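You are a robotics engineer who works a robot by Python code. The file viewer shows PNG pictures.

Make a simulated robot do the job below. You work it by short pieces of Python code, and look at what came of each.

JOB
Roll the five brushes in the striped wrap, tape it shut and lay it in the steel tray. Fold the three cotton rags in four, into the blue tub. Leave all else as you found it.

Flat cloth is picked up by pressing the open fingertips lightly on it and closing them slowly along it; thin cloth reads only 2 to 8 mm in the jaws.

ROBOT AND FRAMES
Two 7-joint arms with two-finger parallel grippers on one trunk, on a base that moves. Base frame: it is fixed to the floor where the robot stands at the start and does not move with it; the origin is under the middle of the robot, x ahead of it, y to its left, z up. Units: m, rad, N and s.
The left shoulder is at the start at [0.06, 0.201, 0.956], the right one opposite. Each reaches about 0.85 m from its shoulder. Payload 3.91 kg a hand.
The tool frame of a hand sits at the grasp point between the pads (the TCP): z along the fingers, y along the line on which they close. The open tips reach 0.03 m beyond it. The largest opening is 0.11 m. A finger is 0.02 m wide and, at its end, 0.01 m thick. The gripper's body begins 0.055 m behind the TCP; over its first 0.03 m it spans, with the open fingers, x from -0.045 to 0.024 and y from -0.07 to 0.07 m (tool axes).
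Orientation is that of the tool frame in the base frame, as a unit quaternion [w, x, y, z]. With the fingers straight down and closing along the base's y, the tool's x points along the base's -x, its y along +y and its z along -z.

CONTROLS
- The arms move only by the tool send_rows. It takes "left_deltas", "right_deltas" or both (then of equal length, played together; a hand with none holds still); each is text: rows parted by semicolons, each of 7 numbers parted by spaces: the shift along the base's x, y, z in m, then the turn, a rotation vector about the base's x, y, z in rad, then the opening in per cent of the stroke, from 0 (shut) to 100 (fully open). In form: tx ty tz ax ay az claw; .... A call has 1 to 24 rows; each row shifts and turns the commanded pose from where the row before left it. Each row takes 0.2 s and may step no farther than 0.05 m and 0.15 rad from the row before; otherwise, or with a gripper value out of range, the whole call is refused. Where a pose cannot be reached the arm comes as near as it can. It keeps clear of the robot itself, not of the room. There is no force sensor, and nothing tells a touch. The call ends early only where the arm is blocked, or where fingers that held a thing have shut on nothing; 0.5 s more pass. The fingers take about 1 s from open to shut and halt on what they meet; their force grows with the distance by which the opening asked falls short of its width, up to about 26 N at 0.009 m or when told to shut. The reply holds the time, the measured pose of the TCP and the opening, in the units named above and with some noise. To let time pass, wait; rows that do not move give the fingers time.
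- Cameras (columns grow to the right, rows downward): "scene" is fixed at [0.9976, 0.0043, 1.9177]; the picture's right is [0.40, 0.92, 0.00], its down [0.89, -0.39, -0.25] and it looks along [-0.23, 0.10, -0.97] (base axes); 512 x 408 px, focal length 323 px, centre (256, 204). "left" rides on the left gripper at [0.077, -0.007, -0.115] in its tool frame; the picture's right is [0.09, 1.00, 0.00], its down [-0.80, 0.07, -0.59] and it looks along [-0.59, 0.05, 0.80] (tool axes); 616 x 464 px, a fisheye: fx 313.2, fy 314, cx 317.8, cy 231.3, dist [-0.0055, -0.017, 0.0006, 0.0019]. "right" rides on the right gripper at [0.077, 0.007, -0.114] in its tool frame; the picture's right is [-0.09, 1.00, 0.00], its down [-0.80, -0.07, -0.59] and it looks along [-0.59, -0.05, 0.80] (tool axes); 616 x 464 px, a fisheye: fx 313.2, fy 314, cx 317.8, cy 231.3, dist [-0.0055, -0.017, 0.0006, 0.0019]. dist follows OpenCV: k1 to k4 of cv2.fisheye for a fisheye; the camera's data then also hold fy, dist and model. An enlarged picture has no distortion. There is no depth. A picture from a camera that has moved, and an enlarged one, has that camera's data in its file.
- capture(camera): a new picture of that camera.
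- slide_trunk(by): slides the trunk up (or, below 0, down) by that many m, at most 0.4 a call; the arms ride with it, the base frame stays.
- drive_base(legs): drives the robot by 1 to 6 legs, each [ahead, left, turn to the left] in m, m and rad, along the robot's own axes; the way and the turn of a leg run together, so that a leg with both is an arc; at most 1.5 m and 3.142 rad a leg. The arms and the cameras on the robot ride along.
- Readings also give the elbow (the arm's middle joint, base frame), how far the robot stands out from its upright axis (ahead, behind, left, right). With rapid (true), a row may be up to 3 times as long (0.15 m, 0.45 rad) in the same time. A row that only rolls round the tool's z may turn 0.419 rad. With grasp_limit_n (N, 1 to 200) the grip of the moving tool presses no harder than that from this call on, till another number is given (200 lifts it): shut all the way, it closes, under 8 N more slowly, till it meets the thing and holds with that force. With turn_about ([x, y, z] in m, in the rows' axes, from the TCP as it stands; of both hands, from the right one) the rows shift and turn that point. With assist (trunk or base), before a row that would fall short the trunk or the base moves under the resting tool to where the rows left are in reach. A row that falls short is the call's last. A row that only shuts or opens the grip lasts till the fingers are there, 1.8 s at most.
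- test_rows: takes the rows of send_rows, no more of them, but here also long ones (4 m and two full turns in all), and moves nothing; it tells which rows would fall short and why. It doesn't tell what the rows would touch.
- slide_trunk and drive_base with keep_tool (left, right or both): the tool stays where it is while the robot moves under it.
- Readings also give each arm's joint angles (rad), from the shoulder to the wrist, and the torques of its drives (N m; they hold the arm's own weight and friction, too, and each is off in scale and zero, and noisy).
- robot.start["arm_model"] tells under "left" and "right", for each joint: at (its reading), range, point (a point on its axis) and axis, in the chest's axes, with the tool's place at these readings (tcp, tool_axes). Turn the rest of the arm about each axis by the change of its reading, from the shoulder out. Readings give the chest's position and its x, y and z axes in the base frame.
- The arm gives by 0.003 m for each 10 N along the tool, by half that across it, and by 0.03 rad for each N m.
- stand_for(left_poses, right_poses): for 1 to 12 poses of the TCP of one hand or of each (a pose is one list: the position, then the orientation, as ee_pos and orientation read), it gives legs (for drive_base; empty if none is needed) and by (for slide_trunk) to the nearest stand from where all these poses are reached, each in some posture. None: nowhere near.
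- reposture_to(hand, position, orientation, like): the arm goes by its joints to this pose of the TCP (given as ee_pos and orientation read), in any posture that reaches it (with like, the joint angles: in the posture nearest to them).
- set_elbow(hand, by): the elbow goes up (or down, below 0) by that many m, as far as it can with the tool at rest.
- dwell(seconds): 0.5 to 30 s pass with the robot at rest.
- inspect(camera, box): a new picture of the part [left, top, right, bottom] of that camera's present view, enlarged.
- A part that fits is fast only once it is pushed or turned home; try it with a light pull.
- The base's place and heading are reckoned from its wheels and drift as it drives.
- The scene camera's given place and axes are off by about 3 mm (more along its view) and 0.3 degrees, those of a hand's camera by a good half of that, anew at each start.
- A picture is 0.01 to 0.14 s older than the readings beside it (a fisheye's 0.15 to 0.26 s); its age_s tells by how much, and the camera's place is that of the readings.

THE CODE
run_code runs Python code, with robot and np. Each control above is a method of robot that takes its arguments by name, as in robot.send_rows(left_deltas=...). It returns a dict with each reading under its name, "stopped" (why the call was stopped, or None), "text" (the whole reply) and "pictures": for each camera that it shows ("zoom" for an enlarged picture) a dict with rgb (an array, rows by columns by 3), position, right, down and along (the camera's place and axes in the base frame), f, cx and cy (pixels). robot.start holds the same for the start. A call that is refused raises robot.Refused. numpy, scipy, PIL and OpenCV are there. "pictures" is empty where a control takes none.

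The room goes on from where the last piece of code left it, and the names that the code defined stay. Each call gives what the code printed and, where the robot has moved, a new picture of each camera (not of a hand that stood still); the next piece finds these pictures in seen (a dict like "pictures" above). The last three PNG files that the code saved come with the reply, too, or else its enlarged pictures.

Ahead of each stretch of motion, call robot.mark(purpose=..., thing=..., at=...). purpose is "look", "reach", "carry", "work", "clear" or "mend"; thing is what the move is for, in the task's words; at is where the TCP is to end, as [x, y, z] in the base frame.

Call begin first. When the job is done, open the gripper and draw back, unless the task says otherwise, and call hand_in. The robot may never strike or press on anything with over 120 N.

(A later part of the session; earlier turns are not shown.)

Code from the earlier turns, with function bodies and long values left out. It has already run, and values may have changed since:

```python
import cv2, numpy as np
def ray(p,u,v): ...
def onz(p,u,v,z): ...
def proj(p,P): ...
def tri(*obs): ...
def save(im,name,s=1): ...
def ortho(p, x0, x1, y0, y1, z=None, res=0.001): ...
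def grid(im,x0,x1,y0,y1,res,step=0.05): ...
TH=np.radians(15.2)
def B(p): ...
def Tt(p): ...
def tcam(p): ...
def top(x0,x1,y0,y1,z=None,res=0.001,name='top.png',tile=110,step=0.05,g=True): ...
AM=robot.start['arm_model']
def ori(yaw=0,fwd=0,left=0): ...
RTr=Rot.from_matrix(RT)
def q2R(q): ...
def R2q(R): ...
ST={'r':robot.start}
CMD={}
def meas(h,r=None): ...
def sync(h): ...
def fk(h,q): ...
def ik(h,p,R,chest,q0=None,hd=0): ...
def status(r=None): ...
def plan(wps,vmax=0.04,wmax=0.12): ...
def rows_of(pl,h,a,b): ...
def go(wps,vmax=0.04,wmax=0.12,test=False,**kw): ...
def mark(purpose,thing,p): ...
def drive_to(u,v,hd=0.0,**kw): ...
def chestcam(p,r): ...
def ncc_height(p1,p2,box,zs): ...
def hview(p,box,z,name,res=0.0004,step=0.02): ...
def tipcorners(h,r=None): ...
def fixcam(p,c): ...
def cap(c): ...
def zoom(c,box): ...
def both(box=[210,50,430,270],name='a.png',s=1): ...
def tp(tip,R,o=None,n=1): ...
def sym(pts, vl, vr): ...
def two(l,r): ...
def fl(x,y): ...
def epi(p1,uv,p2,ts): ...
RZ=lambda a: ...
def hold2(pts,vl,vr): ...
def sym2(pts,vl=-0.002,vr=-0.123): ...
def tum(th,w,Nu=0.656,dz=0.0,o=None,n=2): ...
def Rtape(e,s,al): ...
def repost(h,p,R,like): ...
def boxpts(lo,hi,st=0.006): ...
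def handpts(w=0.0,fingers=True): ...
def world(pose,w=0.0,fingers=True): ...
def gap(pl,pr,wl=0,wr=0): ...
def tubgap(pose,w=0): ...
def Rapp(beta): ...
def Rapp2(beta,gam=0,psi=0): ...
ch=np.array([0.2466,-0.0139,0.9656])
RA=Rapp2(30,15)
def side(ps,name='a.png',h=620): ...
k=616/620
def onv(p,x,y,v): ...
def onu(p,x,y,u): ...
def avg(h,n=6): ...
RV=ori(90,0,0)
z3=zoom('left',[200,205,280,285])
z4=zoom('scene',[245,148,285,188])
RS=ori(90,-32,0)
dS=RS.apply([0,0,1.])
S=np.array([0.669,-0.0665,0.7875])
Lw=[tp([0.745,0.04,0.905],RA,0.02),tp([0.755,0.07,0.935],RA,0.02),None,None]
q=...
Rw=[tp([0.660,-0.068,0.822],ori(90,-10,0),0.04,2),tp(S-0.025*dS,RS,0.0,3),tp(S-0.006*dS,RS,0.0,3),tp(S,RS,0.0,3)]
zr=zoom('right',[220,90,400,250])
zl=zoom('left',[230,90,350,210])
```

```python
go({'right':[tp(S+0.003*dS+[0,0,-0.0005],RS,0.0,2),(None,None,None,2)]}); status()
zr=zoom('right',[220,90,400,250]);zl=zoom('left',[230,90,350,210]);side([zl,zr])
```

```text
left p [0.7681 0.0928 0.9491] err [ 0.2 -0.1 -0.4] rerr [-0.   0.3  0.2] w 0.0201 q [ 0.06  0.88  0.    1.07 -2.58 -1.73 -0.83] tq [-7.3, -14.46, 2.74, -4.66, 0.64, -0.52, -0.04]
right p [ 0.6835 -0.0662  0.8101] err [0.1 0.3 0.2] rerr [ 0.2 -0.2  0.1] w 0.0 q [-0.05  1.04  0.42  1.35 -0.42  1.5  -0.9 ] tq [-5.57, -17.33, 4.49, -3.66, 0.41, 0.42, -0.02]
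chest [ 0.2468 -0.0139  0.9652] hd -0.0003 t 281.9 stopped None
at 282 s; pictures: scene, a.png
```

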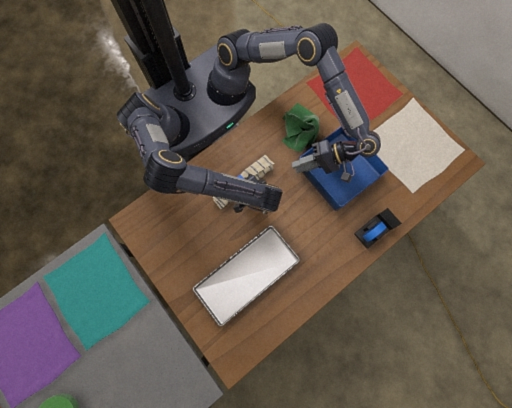

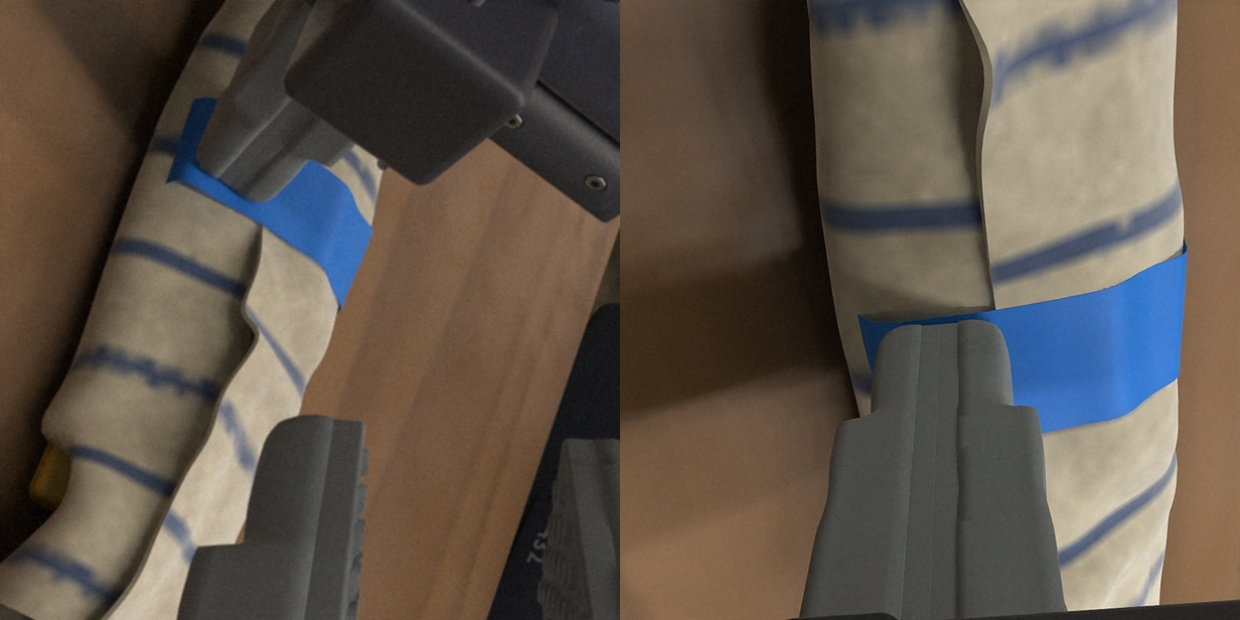

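```python
go({'right':[tp(S+0.0045*dS+[0,0,-0.001],RS,0.0,1),(None,None,None,2)]}); status()
Rw=[tp(S-0.012*dS,RS,0.0,2),tp([0.664,-0.067,0.815],ori(90,-20,0),0.04,2),tp([0.650,-0.067,0.812],RV,0.074,3)]
mark('reach','taped roll',Rw[-1][0])
go({'right':Rw}); status()
zr=zoom('right',[220,90,400,250]);zl=zoom('left',[230,90,350,210]);side([zl,zr])
```

```text
left p [0.7681 0.0928 0.9491] err [ 0.2 -0.1 -0.4] rerr [-0.   0.3  0.2] w 0.0201 q [ 0.06  0.88  0.    1.07 -2.58 -1.73 -0.83] tq [-7.22, -14.11, 2.96, -4.68, 0.67, -0.55, -0.01]
right p [ 0.6821 -0.0668  0.8084] err [-0.5 -0.3  0.3] rerr [ 0.2 -0.2  0.1] w 0.0 q [-0.05  1.03  0.42  1.36 -0.42  1.49 -0.9 ] tq [-5.59, -17.06, 4.27, -3.54, 0.34, 0.38, -0.03]
chest [ 0.2468 -0.0139  0.9652] hd -0.0003 t 282.6 stopped None
left p [0.7682 0.0927 0.949 ] err [ 0.3 -0.1 -0.5] rerr [-0.1  0.3  0.2] w 0.0201 q [ 0.06  0.88  0.    1.07 -2.58 -1.73 -0.83] tq [-7.47, -13.81, 2.87, -4.91, 0.65, -0.51, -0.04]
right p [ 0.6494 -0.067   0.8423] err [-0.6  0.   0.3] rerr [0.2 0.1 0. ] w 0.0745 q [-0.16  0.65  0.38  1.88 -0.68  0.95 -0.6 ] tq [-4.37, -12.38, 3.37, -4.27, -0.05, 0.03, -0.01]
chest [ 0.2465 -0.0139  0.9652] hd -0.0003 t 284.5 stopped None
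at 284 s; pictures: scene, right, a.png
```

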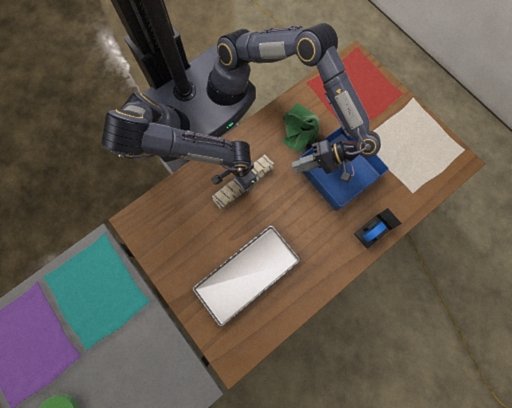

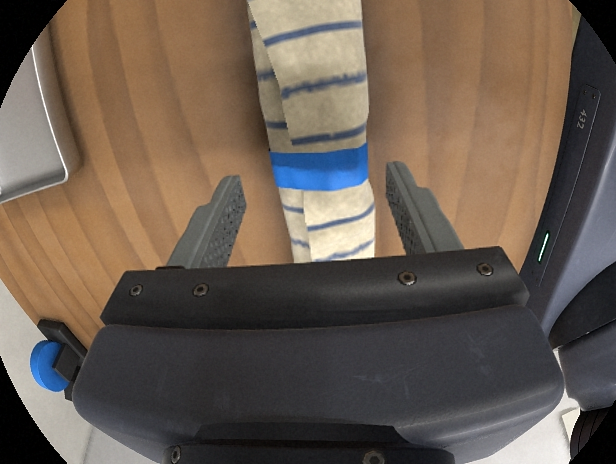

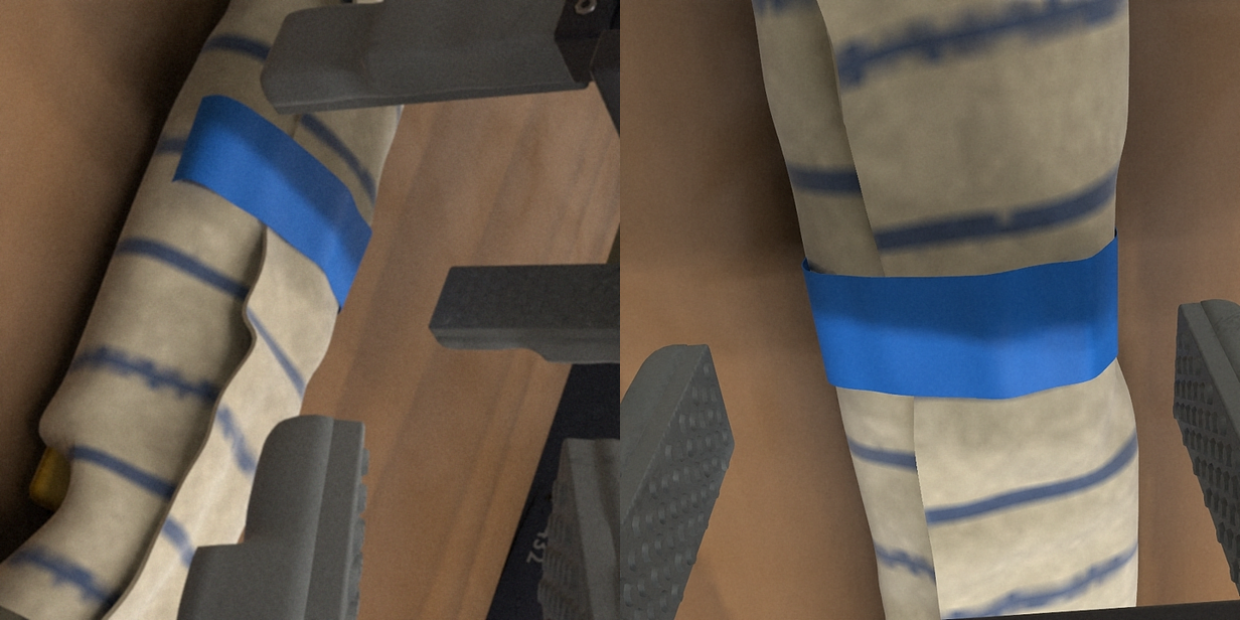

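```python
G=np.array([0.650,-0.067,0.7638])
mark('reach','taped roll',G+[0,0,0.03])
go({'right':[tp(G+[0,0,0.012],RV,0.070,2),tp(G,RV,0.064,2)]})
go({'right':[tp(G,RV,0.025,1),(None,None,None,3)]},grasp_limit_n=3); status()
mark('carry','taped roll',G+[0,0,0.05])
go({'right':[tp(G+[0,0,0.018],RV,None,4)]}); status()
zr=zoom('right',[200,0,420,270]);zl=zoom('left',[180,60,380,260]);side([zl,zr])
```

```text
left p [0.768  0.0928 0.9491] err [ 0.1 -0.  -0.4] rerr [-0.   0.3  0.2] w 0.0201 q [ 0.06  0.88  0.    1.07 -2.58 -1.73 -0.83] tq [-7.56, -14.19, 2.61, -4.58, 0.6, -0.57, -0.06]
right p [ 0.6496 -0.0672  0.7944] err [-0.4 -0.2  0.6] rerr [0.  0.2 0.1] w 0.0445 q [-0.17  0.75  0.32  1.91 -0.76  0.83 -0.54] tq [-3.93, -13.18, 3.39, -3.14, 0.02, 0.06, -0.07]
chest [ 0.2464 -0.0139  0.9653] hd -0.0003 t 288.7 stopped None
left p [0.7681 0.0928 0.9491] err [ 0.2 -0.1 -0.4] rerr [-0.   0.3  0.2] w 0.0201 q [ 0.06  0.88  0.    1.07 -2.58 -1.73 -0.83] tq [-7.49, -14.01, 2.85, -4.76, 0.6, -0.53, -0.02]
right p [ 0.6497 -0.0667  0.8116] err [-0.3  0.3 -0.2] rerr [0.2 0.1 0. ] w 0.032 q [-0.17  0.71  0.34  1.9  -0.73  0.87 -0.56] tq [-4.68, -12.98, 3.54, -4.07, 0.11, 0.02, -0.08]
chest [ 0.2465 -0.0139  0.9652] hd -0.0003 t 290.0 stopped None
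at 290 s; pictures: scene, right, a.png
```

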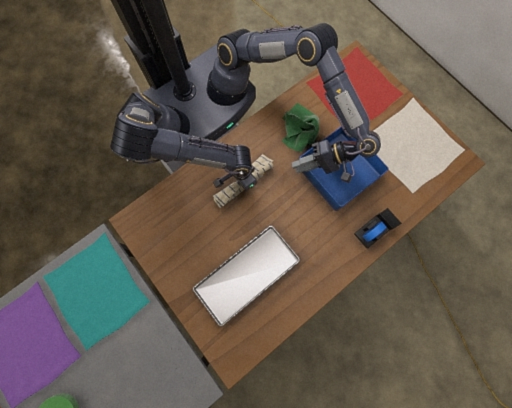

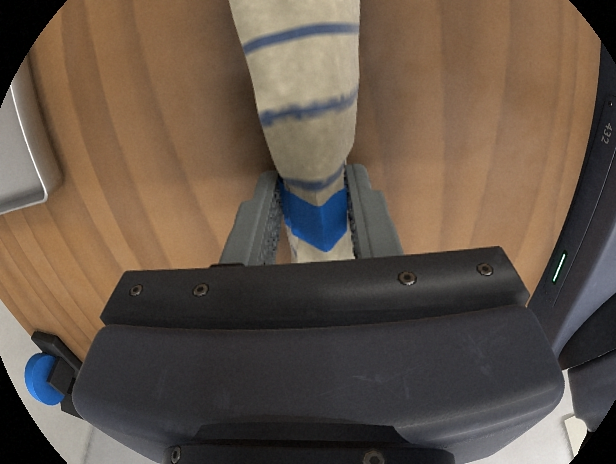

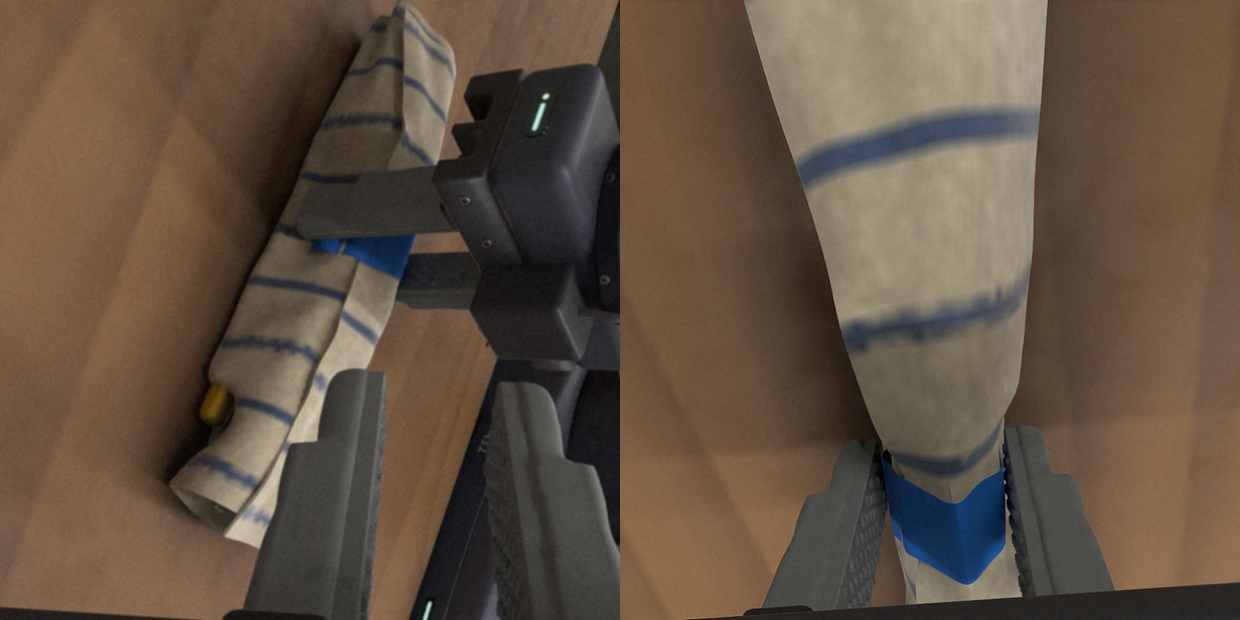

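```python
z3=zoom('left',[225,160,305,240]);z4=zoom('left',[255,100,335,180]);z5=zoom('scene',[205,150,280,215]);side([z3,z4]);save(z5['rgb'],'b.png',2)
```

```text
at 290 s; pictures: a.png, b.png
```

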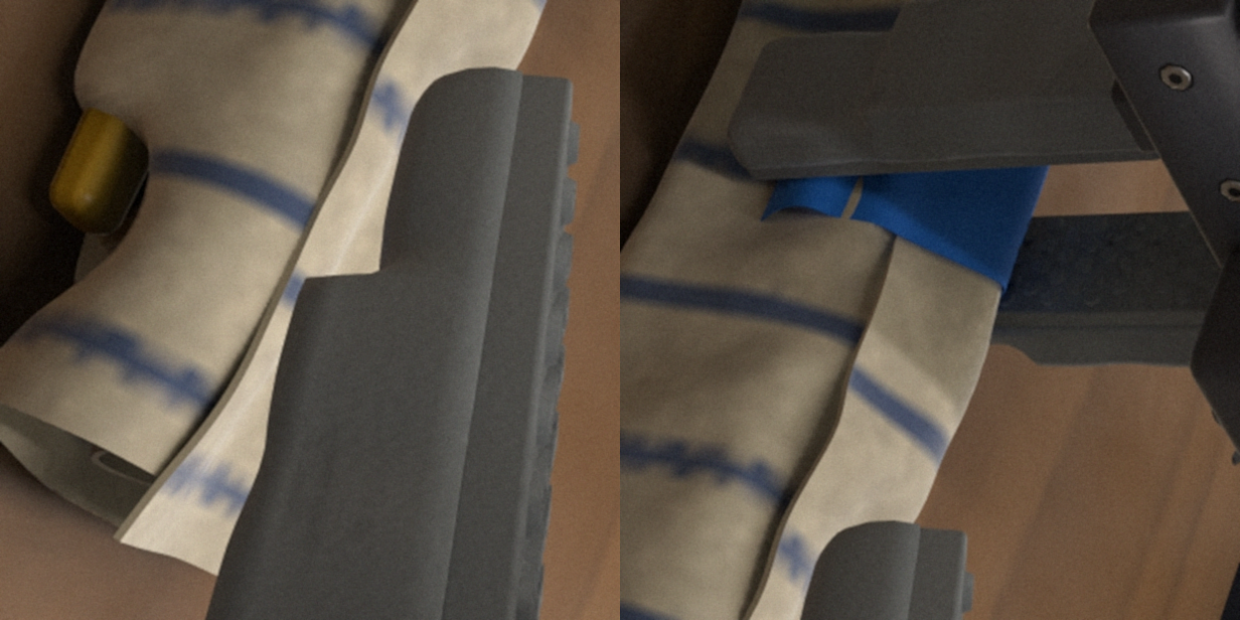

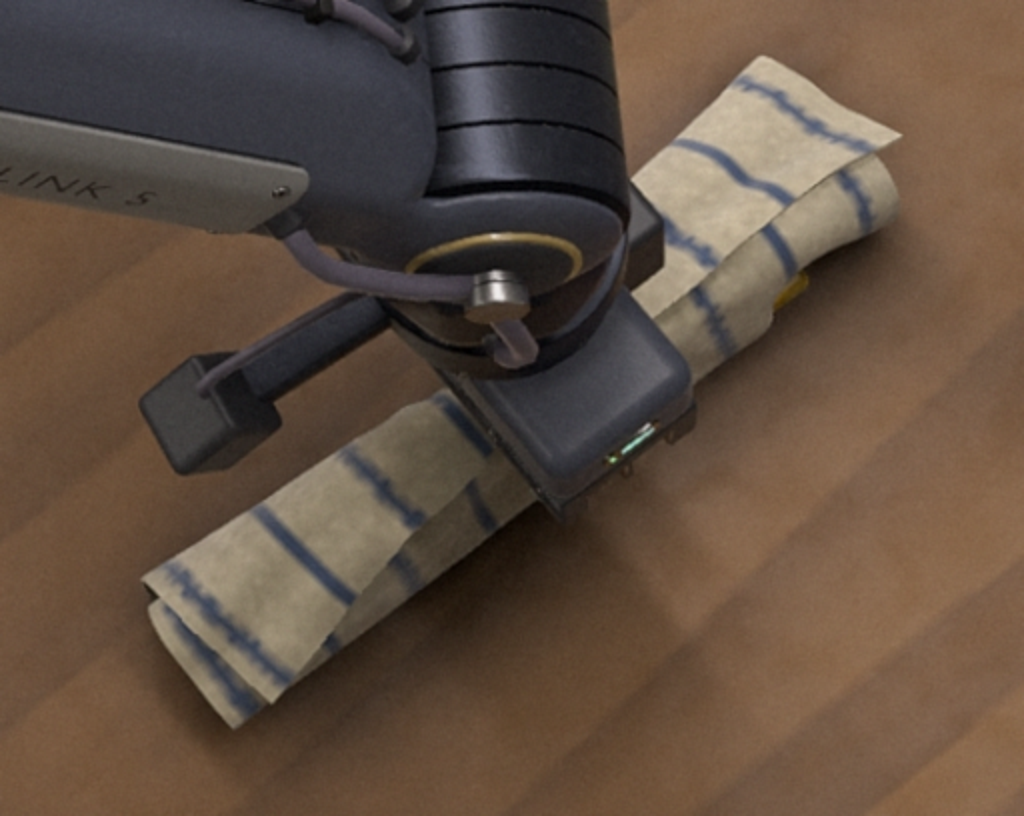

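```python
go({'right':[tp([0.652,-0.069,0.805],RV,None,3),tp([0.662,-0.080,0.822],RV,None,3)]}); status()
zr=zoom('right',[200,0,420,270]);zl=zoom('left',[180,30,380,230]);side([zl,zr])
```

```text
STOPPED stopped in row 6 (right hand): the held thing left the tool; the commanded pose is now the measured one
left p [0.7681 0.0927 0.9491] err [ 0.1 -0.2 -0.4] rerr [-0.   0.3  0.2] w 0.0201 q [ 0.06  0.88  0.    1.07 -2.58 -1.73 -0.83] tq [-7.39, -14.24, 2.7, -4.46, 0.63, -0.56, -0.07]
right p [ 0.6611 -0.0799  0.8518] err [-0.9  0.1 -0.2] rerr [0.  0.3 0. ] w 0.0252 q [-0.11  0.63  0.4   1.85 -0.66  0.99 -0.65] tq [-4.1, -12.98, 3.73, -4.24, 0.04, -0.06, -0.06]
chest [ 0.2464 -0.014   0.965 ] hd -0.0003 t 291.5 stopped stopped in row 6 (right hand): the held thing left the tool; the commanded pose is now the measured one
Traceback (most recent call last):
  File "code123", line 1, in <module>
    go({'right':[tp([0.652,-0.069,0.805],RV,None,3),tp([0.662,-0.080,0.822],RV,None,3)]}); status()
    ~~^^^^^^^^^^^^^^^^^^^^^^^^^^^^^^^^^^^^^^^^^^^^^^^^^^^^^^^^^^^^^^^^^^^^^^^^^^^^^^^^^^^
  File "code7", line 82, in go
    print('STOPPED',r['stopped']);status();raise RuntimeError('stopped')
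                                           ^^^^^^^^^^^^^^^^^^^^^^^^^^^^^
RuntimeError: stopped
at 292 s; pictures: scene, right
```

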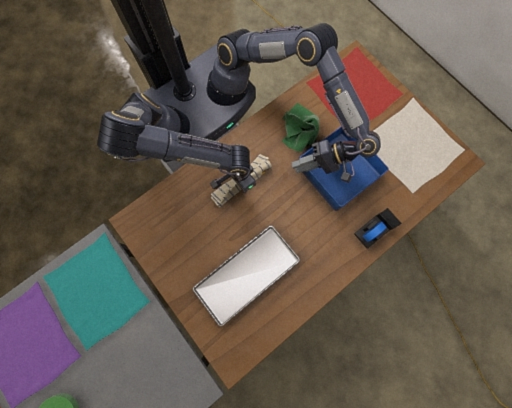

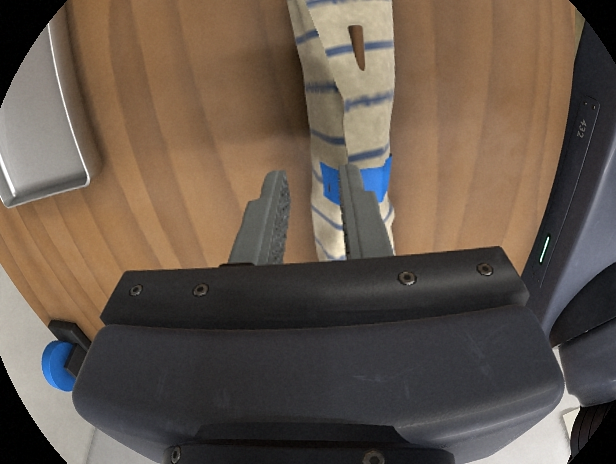

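```python
sync('right')
zr=zoom('right',[250,0,450,270]);zl=zoom('left',[180,50,380,250]);side([zl,zr])
top(0.56,0.72,-0.22,0.10,0.785,0.0003,'top.png',step=0.02)
```

```text
at 292 s; pictures: a.png, top.png
```

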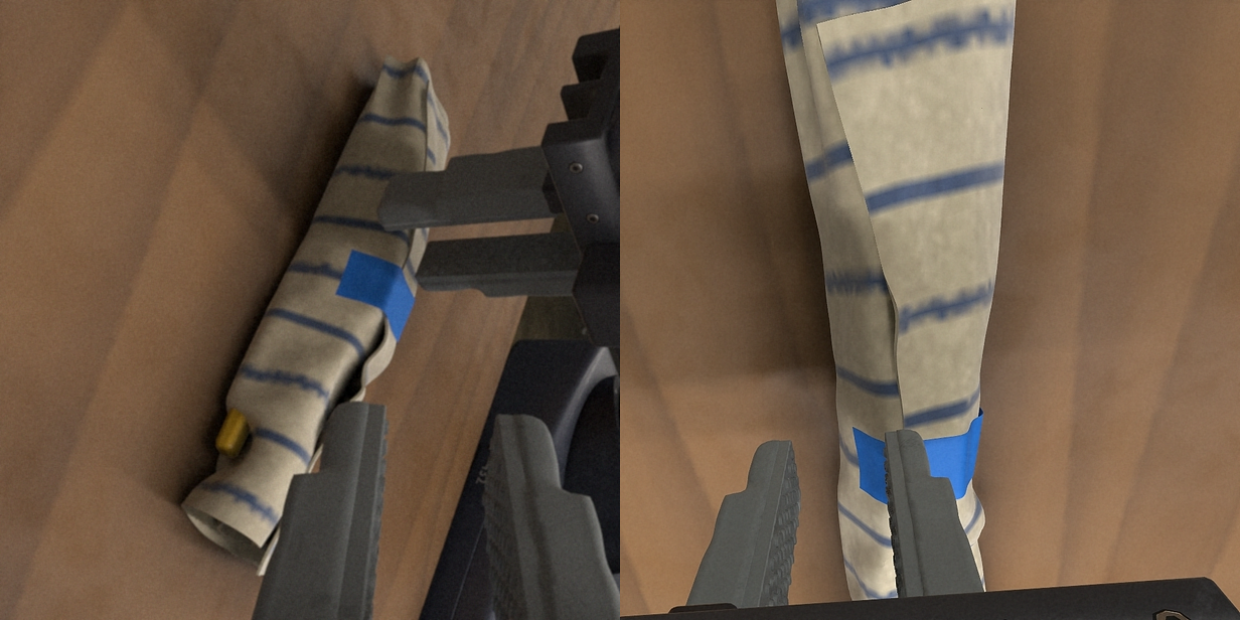

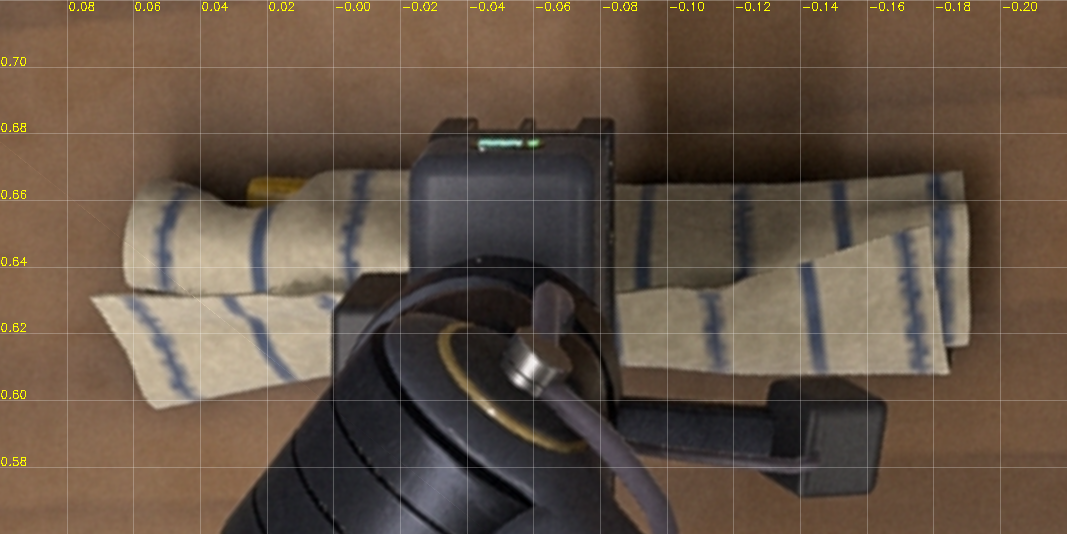

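```python
for a,b_ in [((352,251),(853,427)),((336,293),(862,485)),((403,268),(902,441)),((415,295),(968,430)),((398,341),(965,497))]:
    X,e=tri((zl,a[0]*k,a[1]*k),(zr,(b_[0]-620)*k,b_[1]*k)); print(X.round(4),e)
z3=zoom('left',[270,105,340,175]);z4=zoom('right',[305,135,405,225]);side([z3,z4])
```

```text
[ 0.6576 -0.0796  0.7913] [0.0005, 0.0005]
[ 0.6565 -0.057   0.7917] [0.0009, 0.0009]
[ 0.6425 -0.082   0.8098] [0.0009, 0.0009]
[ 0.6222 -0.0828  0.8062] [0.0019, 0.0019]
[ 0.6217 -0.0576  0.8059] [0.0014, 0.0014]
at 292 s; pictures: a.png
```

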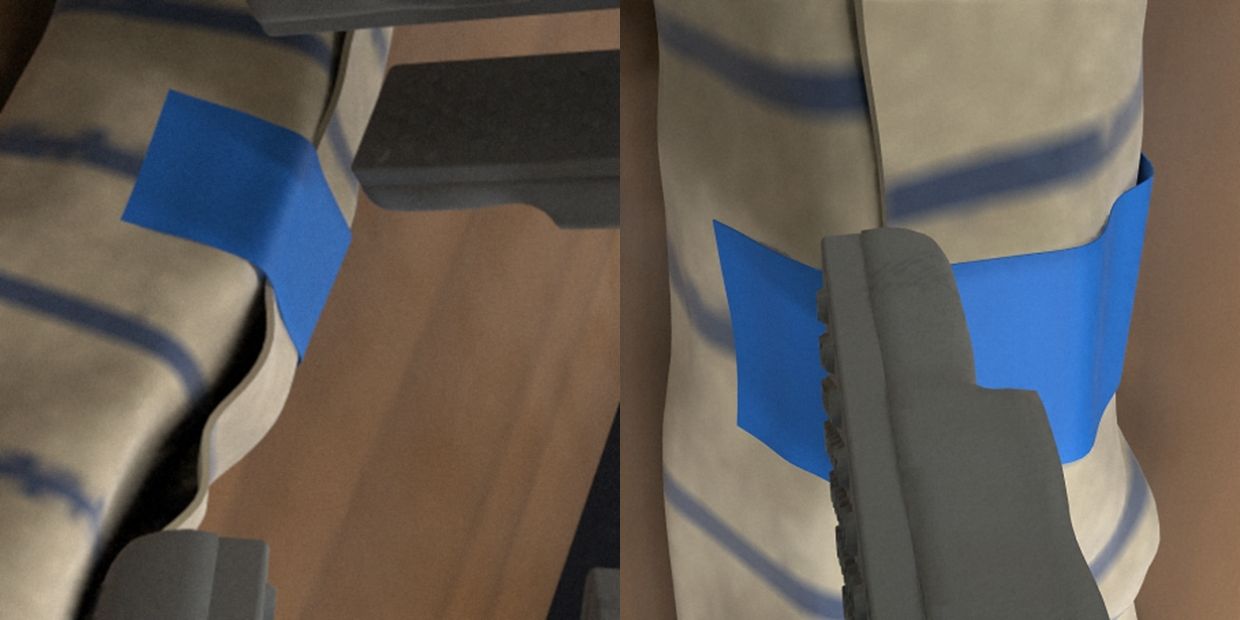

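```python
G=np.array([0.639,-0.069,0.797])
mark('mend','taped roll: grip it anew by its taped ridge',G+[0,0,0.03])
go({'right':[tp([0.641,-0.070,0.822],RV,0.054,3),tp(G+[0,0,0.012],RV,0.052,2),tp(G,RV,0.048,2)]},grasp_limit_n=20)
go({'right':[tp(G,RV,0.0,1),(None,None,None,3)]},grasp_limit_n=3); status()
zr=zoom('right',[240,100,400,260]);zl=zoom('left',[200,70,360,230]);side([zl,zr])
```

```text
left p [0.7681 0.0928 0.949 ] err [ 0.2 -0.1 -0.5] rerr [-0.   0.3  0.2] w 0.0201 q [ 0.06  0.88  0.    1.07 -2.58 -1.73 -0.83] tq [-7.37, -14.27, 2.5, -4.62, 0.57, -0.55, -0.04]
right p [ 0.6386 -0.0687  0.8276] err [-0.4  0.3  0.6] rerr [-0.2  0.1  0. ] w 0.0099 q [-0.16  0.66  0.38  1.93 -0.71  0.9  -0.55] tq [-3.97, -12.27, 3.42, -4.09, -0.03, -0.14, -0.03]
chest [ 0.2464 -0.0139  0.965 ] hd -0.0003 t 297.2 stopped None
at 297 s; pictures: scene, right, a.png
```

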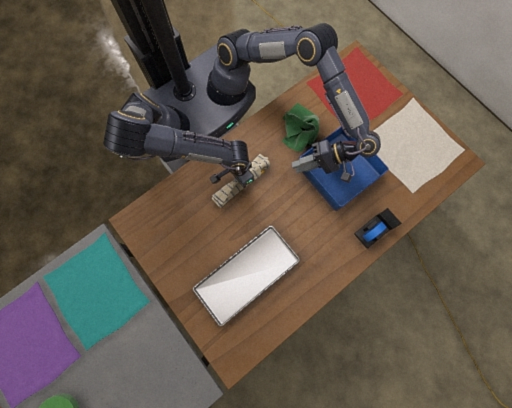

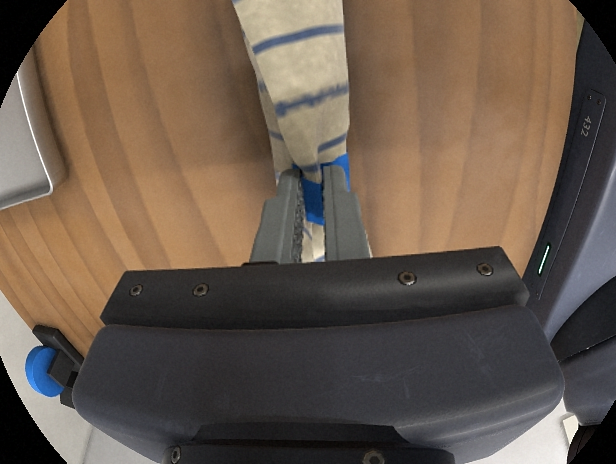

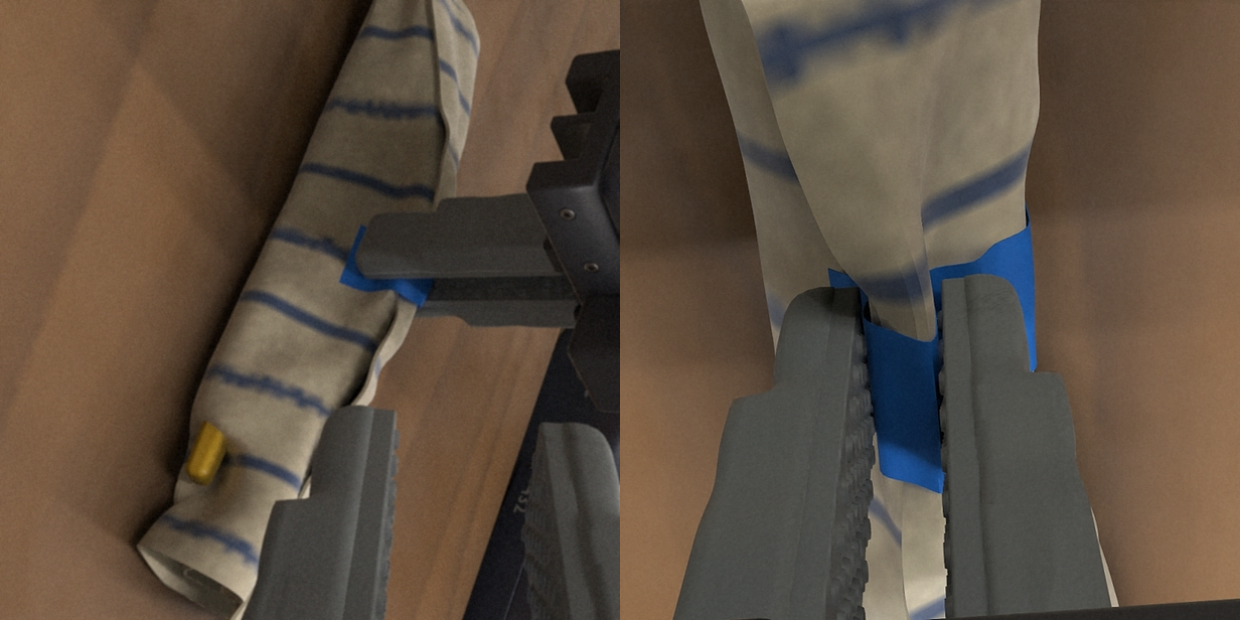

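```python
go({'right':[tp(G,RV,0.0,2)]},grasp_limit_n=8); status()
mark('carry','taped roll',G+[0,0,0.055])
go({'right':[tp(G+[0.003,-0.002,0.028],RV,None,5)]}); status()
zr=zoom('right',[200,0,420,270]);zl=zoom('left',[180,40,380,240]);side([zl,zr])
```

```text
left p [0.7681 0.0927 0.9491] err [ 0.1 -0.2 -0.4] rerr [-0.   0.3  0.2] w 0.0201 q [ 0.06  0.88  0.    1.07 -2.58 -1.73 -0.83] tq [-7.37, -14.3, 2.86, -4.63, 0.63, -0.54, -0.06]
right p [ 0.6385 -0.0688  0.8274] err [-0.5  0.2  0.4] rerr [0.  0.2 0. ] w 0.0099 q [-0.16  0.66  0.38  1.93 -0.71  0.9  -0.55] tq [-3.96, -12.11, 3.44, -4.04, -0.03, -0.22, -0.05]
chest [ 0.2463 -0.014   0.965 ] hd -0.0003 t 300.5 stopped None
left p [0.7681 0.0928 0.9491] err [ 0.2 -0.1 -0.4] rerr [-0.   0.3  0.2] w 0.0201 q [ 0.06  0.88  0.    1.07 -2.58 -1.73 -0.83] tq [-7.3, -14.04, 2.63, -4.43, 0.62, -0.56, -0.03]
right p [ 0.6418 -0.071   0.855 ] err [-0.2  0.  -0. ] rerr [0.  0.2 0. ] w 0.0099 q [-0.15  0.6   0.41  1.9  -0.66  0.97 -0.6 ] tq [-3.98, -11.99, 3.8, -5.05, 0.09, 0.02, -0.08]
chest [ 0.2464 -0.0139  0.965 ] hd -0.0003 t 301.8 stopped None
at 302 s; pictures: scene, right, a.png
```

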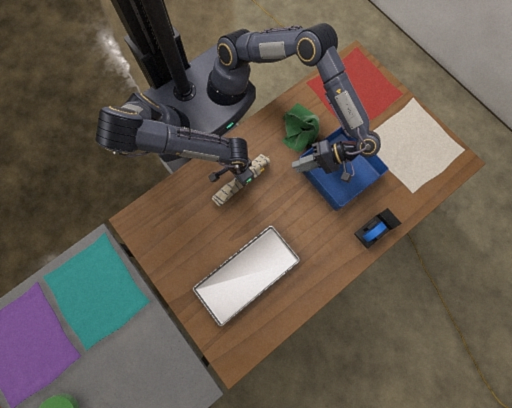

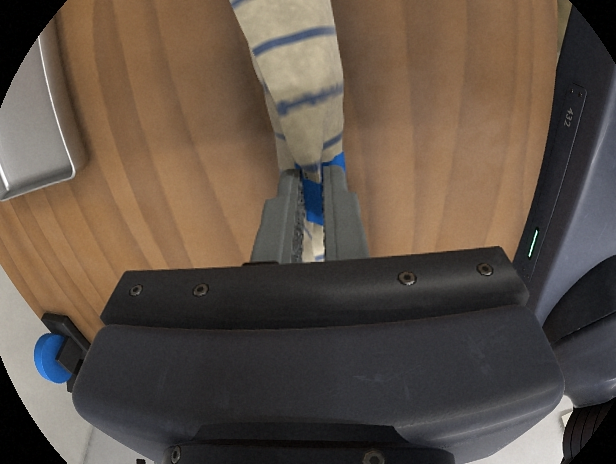

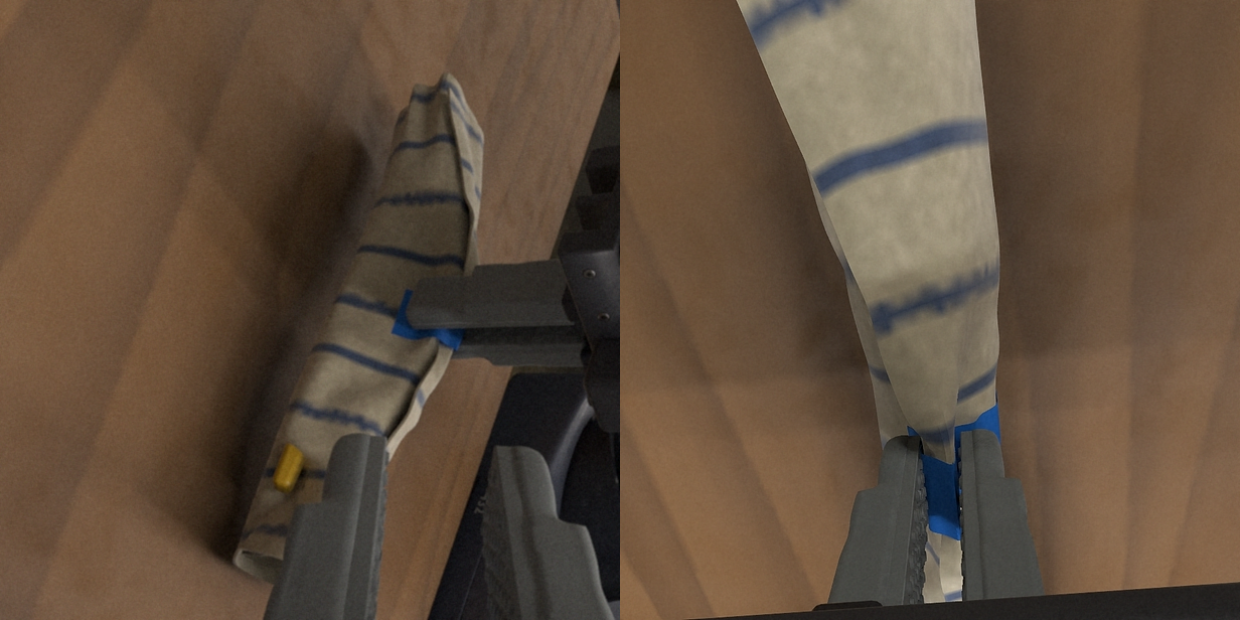

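```python
go({'right':[tp([0.66,-0.09,0.848],RV,None,3),tp([0.70,-0.13,0.862],RV,None,4)]}); status()
zl=zoom('left',[190,20,370,200]);zs=zoom('scene',[190,160,290,240]);side([zl,zs])
```

```text
left p [0.768  0.0926 0.9491] err [ 0.1 -0.3 -0.4] rerr [-0.   0.3  0.2] w 0.0201 q [ 0.06  0.88  0.    1.07 -2.58 -1.73 -0.83] tq [-7.27, -14.44, 2.9, -4.74, 0.63, -0.56, -0.07]
right p [ 0.6998 -0.1304  0.8916] err [-0.2 -0.4 -0.4] rerr [0.  0.2 0. ] w 0.0099 q [-0.01  0.56  0.41  1.72 -0.61  1.12 -0.87] tq [-4.44, -12.79, 3.74, -5.43, -0.04, 0.04, -0.09]
chest [ 0.2465 -0.014   0.965 ] hd -0.0003 t 306.1 stopped None
at 306 s; pictures: scene, right, a.png
```

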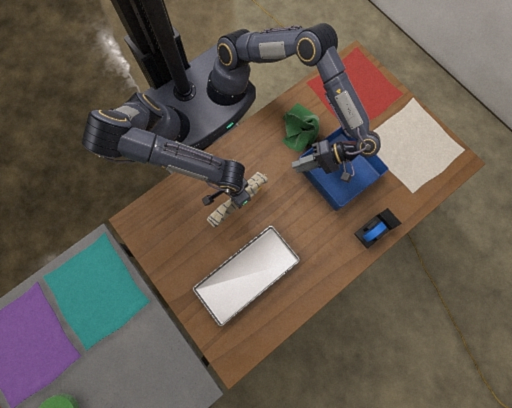

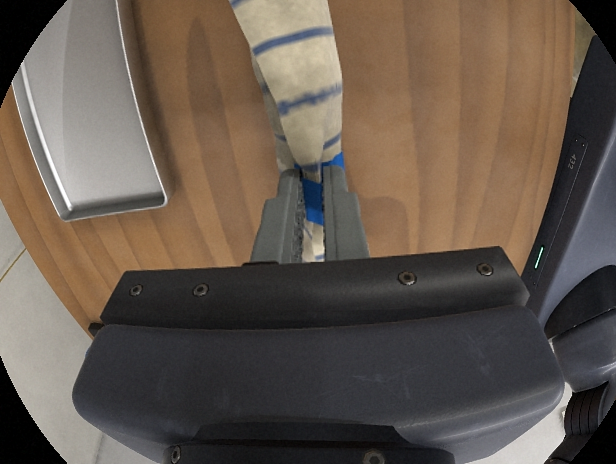

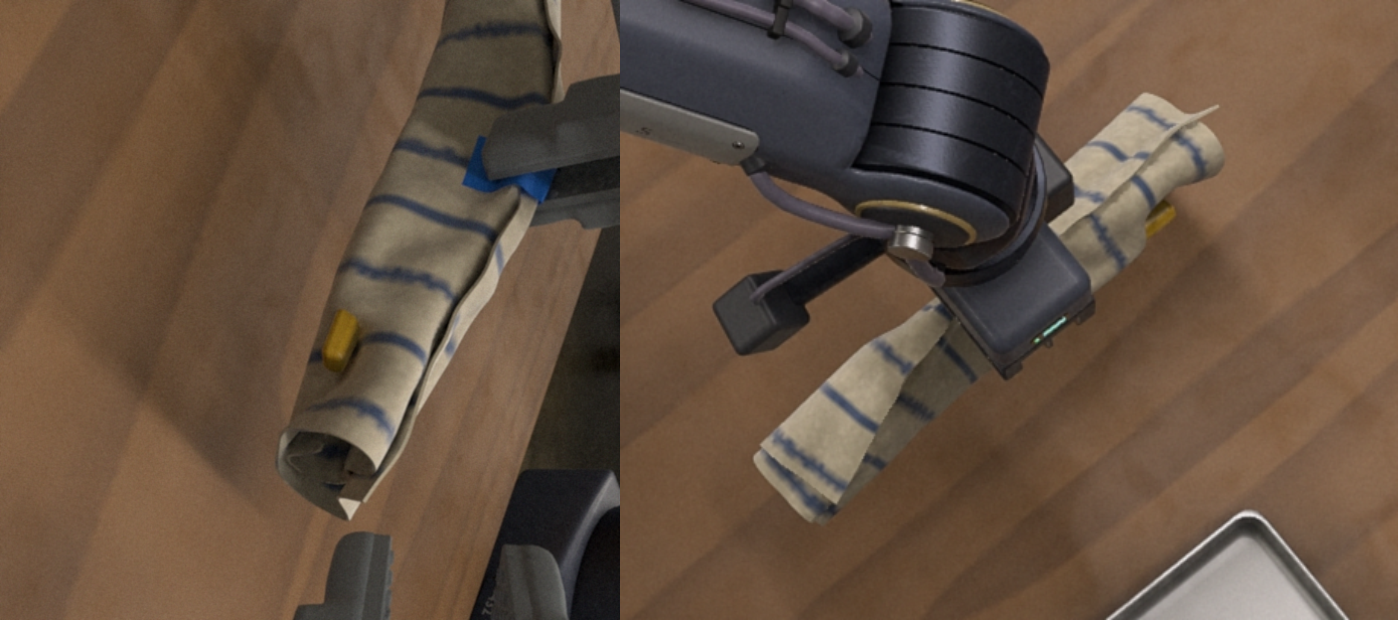

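```python
ks=408/620
print('yellow',tri((zl,334*k,366*k),(zs,(1170-620)*ks,208*ks)))
print('flap corner',tri((zl,349*k,519*k),(zs,(1219-620)*ks,106*ks)))
print('left end bottom',onv(zl,280*k,462*k,-0.003).round(3))
print('right end',[onz(zs,(x-620)*ks,y*ks,0.855).round(3) for x,y in [(755,458),(820,523)]])
print('left end',[onz(zs,(x-620)*ks,y*ks,0.83).round(3) for x,y in [(1143,93),(1223,155)]])
RT=ori(90,8,0)
Rw=[tp([0.80,-0.215,0.878],ori(90,3,0)),tp([0.895,-0.260,0.868],RT),tp([0.905,-0.262,0.835],RT,None,3)]
r_=go({'right':Rw},vmax=0.025,test=True)
```

```text
yellow (array([ 0.7116, -0.0343,  0.8338]), [0.0006, 0.0006])
flap corner (array([0.6898, 0.0115, 0.8456]), [0.0004, 0.0004])
left end bottom [ 0.701 -0.003  0.816]
right end [array([ 0.692, -0.249,  0.855]), array([ 0.732, -0.244,  0.855])]
left end [array([ 0.659, -0.008,  0.83 ]), array([0.706, 0.002, 0.83 ])]
Traceback (most recent call last):
  File "code129", line 9, in <module>
    r_=go({'right':Rw},vmax=0.025,test=True)
  File "code7", line 76, in go
    r=robot.test_rows(**{h+'_deltas':rows_of(pl,h,0,min(N,24)) for h in pl}); print(N,'rows:',r['text'][:700]); return r
                                     ~~~~~~~^^^^^^^^^^^^^^^^^^
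  File "code7", line 69, in rows_of
    d=B(Ps[i+1]-Ps[i]);w=B((Rs[i+1]*Rs[i].inv()).as_rotvec())
  File "code6", line 8, in B
    def B(p): return RT@np.asarray(p,float)
                     ~~^~~~~~~~~~~~~~~~~~~~
ValueError: matmul: Input operand 0 does not have enough dimensions (has 0, gufunc core with signature (n?,k),(k,m?)->(n?,m?) requires 1)
at 306 s; pictures: none, as the robot has not moved
```

```python
RT=RTr.as_matrix(); print(RT.round(4),np.degrees(TH) if abs(TH)<1 else TH)
import types
used=set()
def names(c):
    s=set(c.co_names)
    for x in c.co_consts:
        if isinstance(x,types.CodeType): s|=names(x)
    return s
for n_,f_ in list(globals().items()):
    if isinstance(f_,types.FunctionType) and f_.__code__.co_filename.startswith('code'): used|=names(f_.__code__)
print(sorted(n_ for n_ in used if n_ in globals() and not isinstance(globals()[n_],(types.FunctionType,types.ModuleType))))
print(meas('right')[0],CMD['right'][0])
Rtr=ori(90,8,0)
Rw=[tp([0.80,-0.215,0.878],ori(90,3,0)),tp([0.895,-0.263,0.868],Rtr),tp([0.905,-0.265,0.835],Rtr,None,3)]
r_=go({'right':Rw},vmax=0.025,test=True)
```

```text
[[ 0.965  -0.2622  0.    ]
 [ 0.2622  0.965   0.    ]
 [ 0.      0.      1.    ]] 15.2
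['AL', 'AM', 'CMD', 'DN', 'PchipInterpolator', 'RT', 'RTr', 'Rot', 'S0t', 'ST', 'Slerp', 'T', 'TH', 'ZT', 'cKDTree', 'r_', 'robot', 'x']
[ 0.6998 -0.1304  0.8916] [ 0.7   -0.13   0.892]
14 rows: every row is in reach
at 308 s; pictures: scene
```

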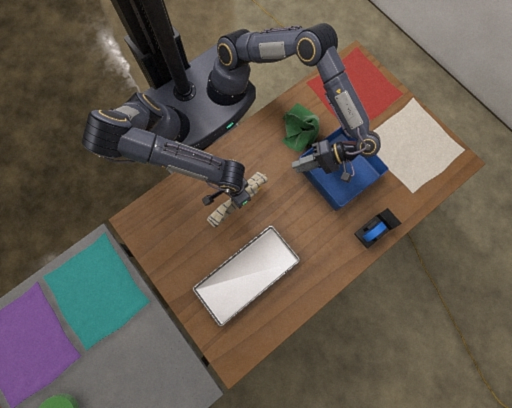

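```python
Rtr=ori(85,6,0)
Rw=[tp([0.80,-0.215,0.876],ori(88,3,0)),tp([0.897,-0.263,0.864],Rtr),tp([0.907,-0.265,0.825],Rtr,None,3),tp([0.907,-0.265,0.800],Rtr,None,4)]
mark('carry','taped roll into the steel tray',Rw[-1][0])
go({'right':Rw},vmax=0.025); status()
top(0.78,1.04,-0.48,-0.04,0.785,0.0005,'top.png',step=0.05)
```

```text
left p [0.768  0.0924 0.9492] err [ 0.1 -0.5 -0.3] rerr [-0.   0.3  0.2] w 0.0201 q [ 0.06  0.88  0.    1.07 -2.58 -1.73 -0.83] tq [-7.05, -13.9, 2.7, -4.8, 0.63, -0.54, -0.05]
right p [ 0.9038 -0.2657  0.8312] err [-0.1 -0.7  1.4] rerr [-0.2  0.1  0.2] w 0.0099 q [ 0.16  1.    0.3   0.92 -0.65  1.2  -1.29] tq [-5.53, -18.87, 3.11, -4.69, -0.01, -0.34, -0.06]
chest [ 0.2468 -0.0142  0.9651] hd -0.0003 t 311.5 stopped None
at 312 s; pictures: scene, right, top.png
```

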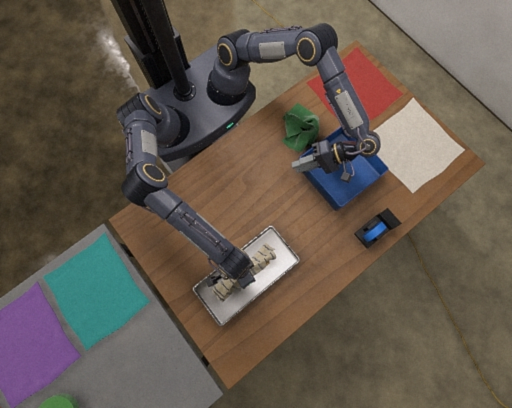

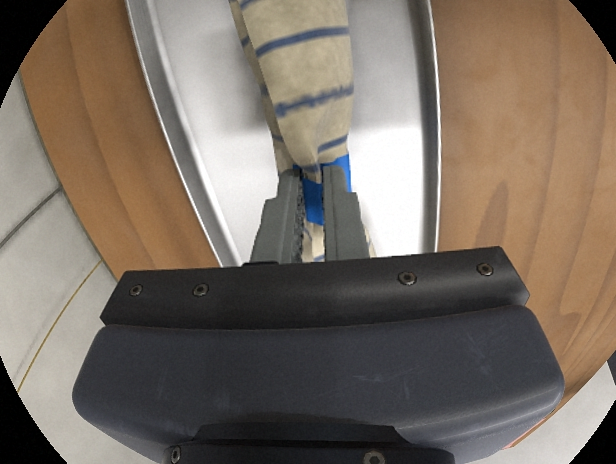

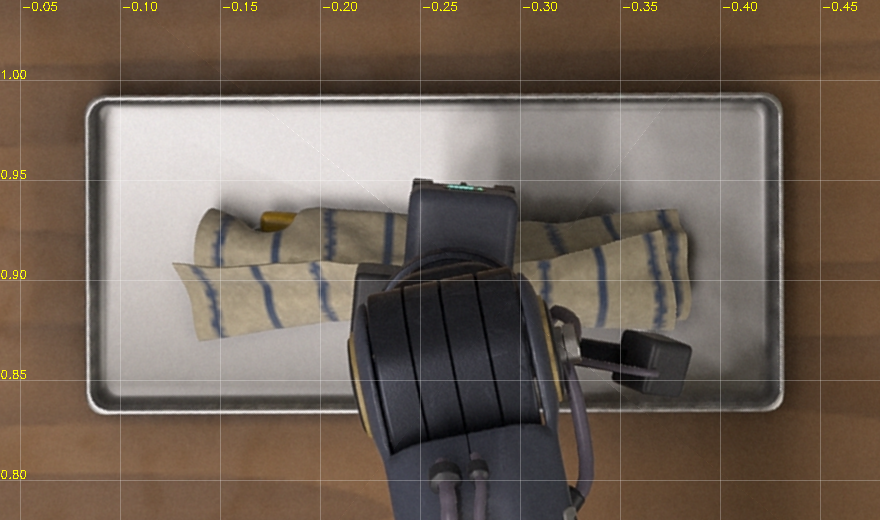

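```python
Rw=[tp([0.907,-0.265,0.802],Rtr,0.05,3),tp([0.905,-0.262,0.835],Rtr,0.05,2),tp([0.885,-0.245,0.875],ori(88,3,0),0.05,2)]
mark('clear','taped roll in the tray',Rw[-1][0])
try: go({'right':Rw},grasp_limit_n=20)
except RuntimeError: sync('right')
status()
zr=zoom('right',[180,0,400,220]);save(zr['rgb'],'a.png',1.3)
```

```text
left p [0.7682 0.0924 0.9491] err [ 0.3 -0.4 -0.4] rerr [0.1 0.4 0.3] w 0.0201 q [ 0.06  0.88  0.    1.07 -2.58 -1.73 -0.83] tq [-7.35, -14.26, 2.76, -4.72, 0.64, -0.51, -0.03]
right p [ 0.8831 -0.2455  0.9047] err [-0.3 -0.5 -0.3] rerr [ 0.2 -0.1 -0.1] w 0.0496 q [ 0.11  0.9   0.36  0.91 -0.64  1.38 -1.31] tq [-6.17, -18.75, 3.55, -5.8, 0.04, -0.03, -0.09]
chest [ 0.2469 -0.0142  0.9657] hd -0.0003 t 319.1 stopped None
at 319 s; pictures: scene, right, a.png
```

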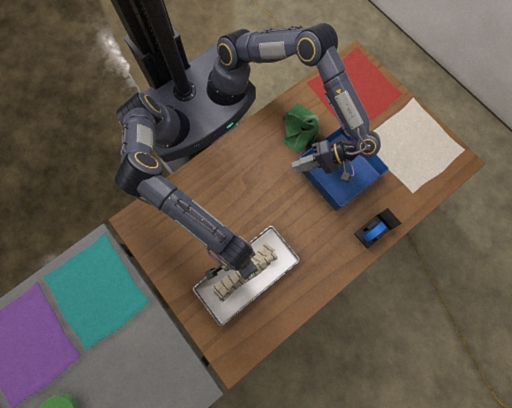

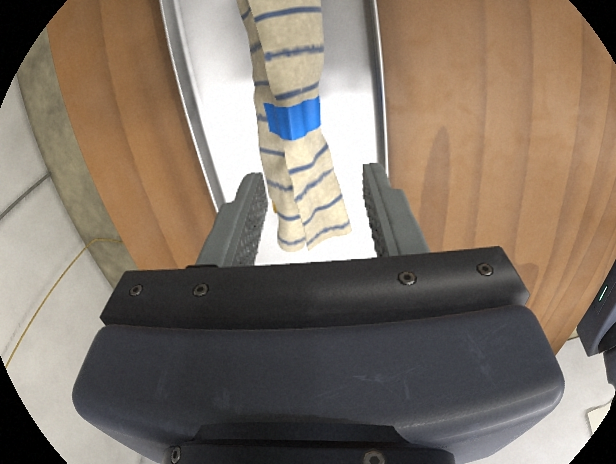

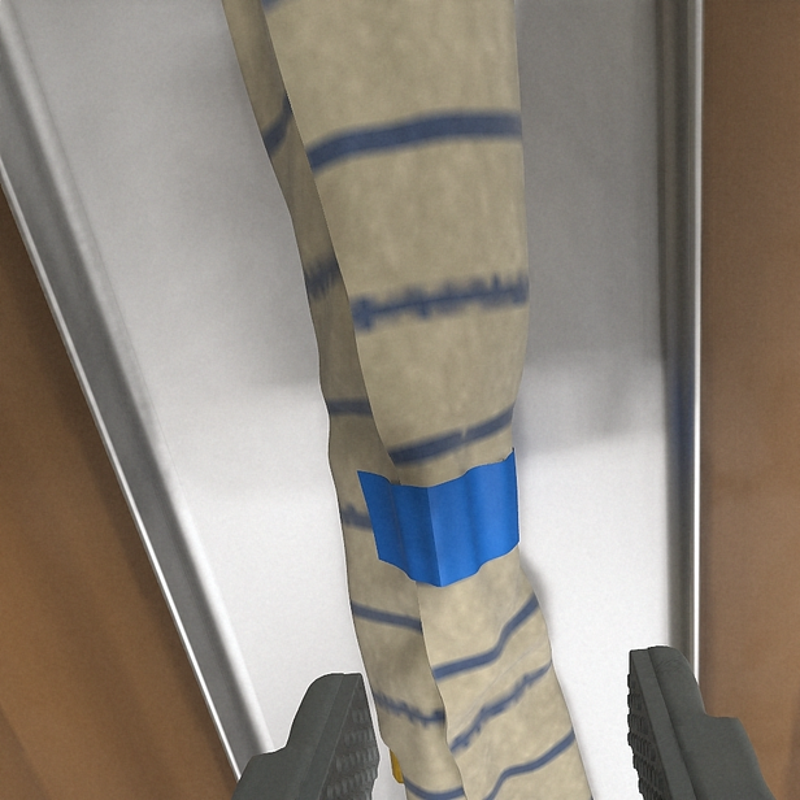

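```python
top(0.47,0.73,0.11,0.39,0.775,0.0003,'top.png',tile=60,step=0.02)
```

```text
at 319 s; pictures: top.png
```

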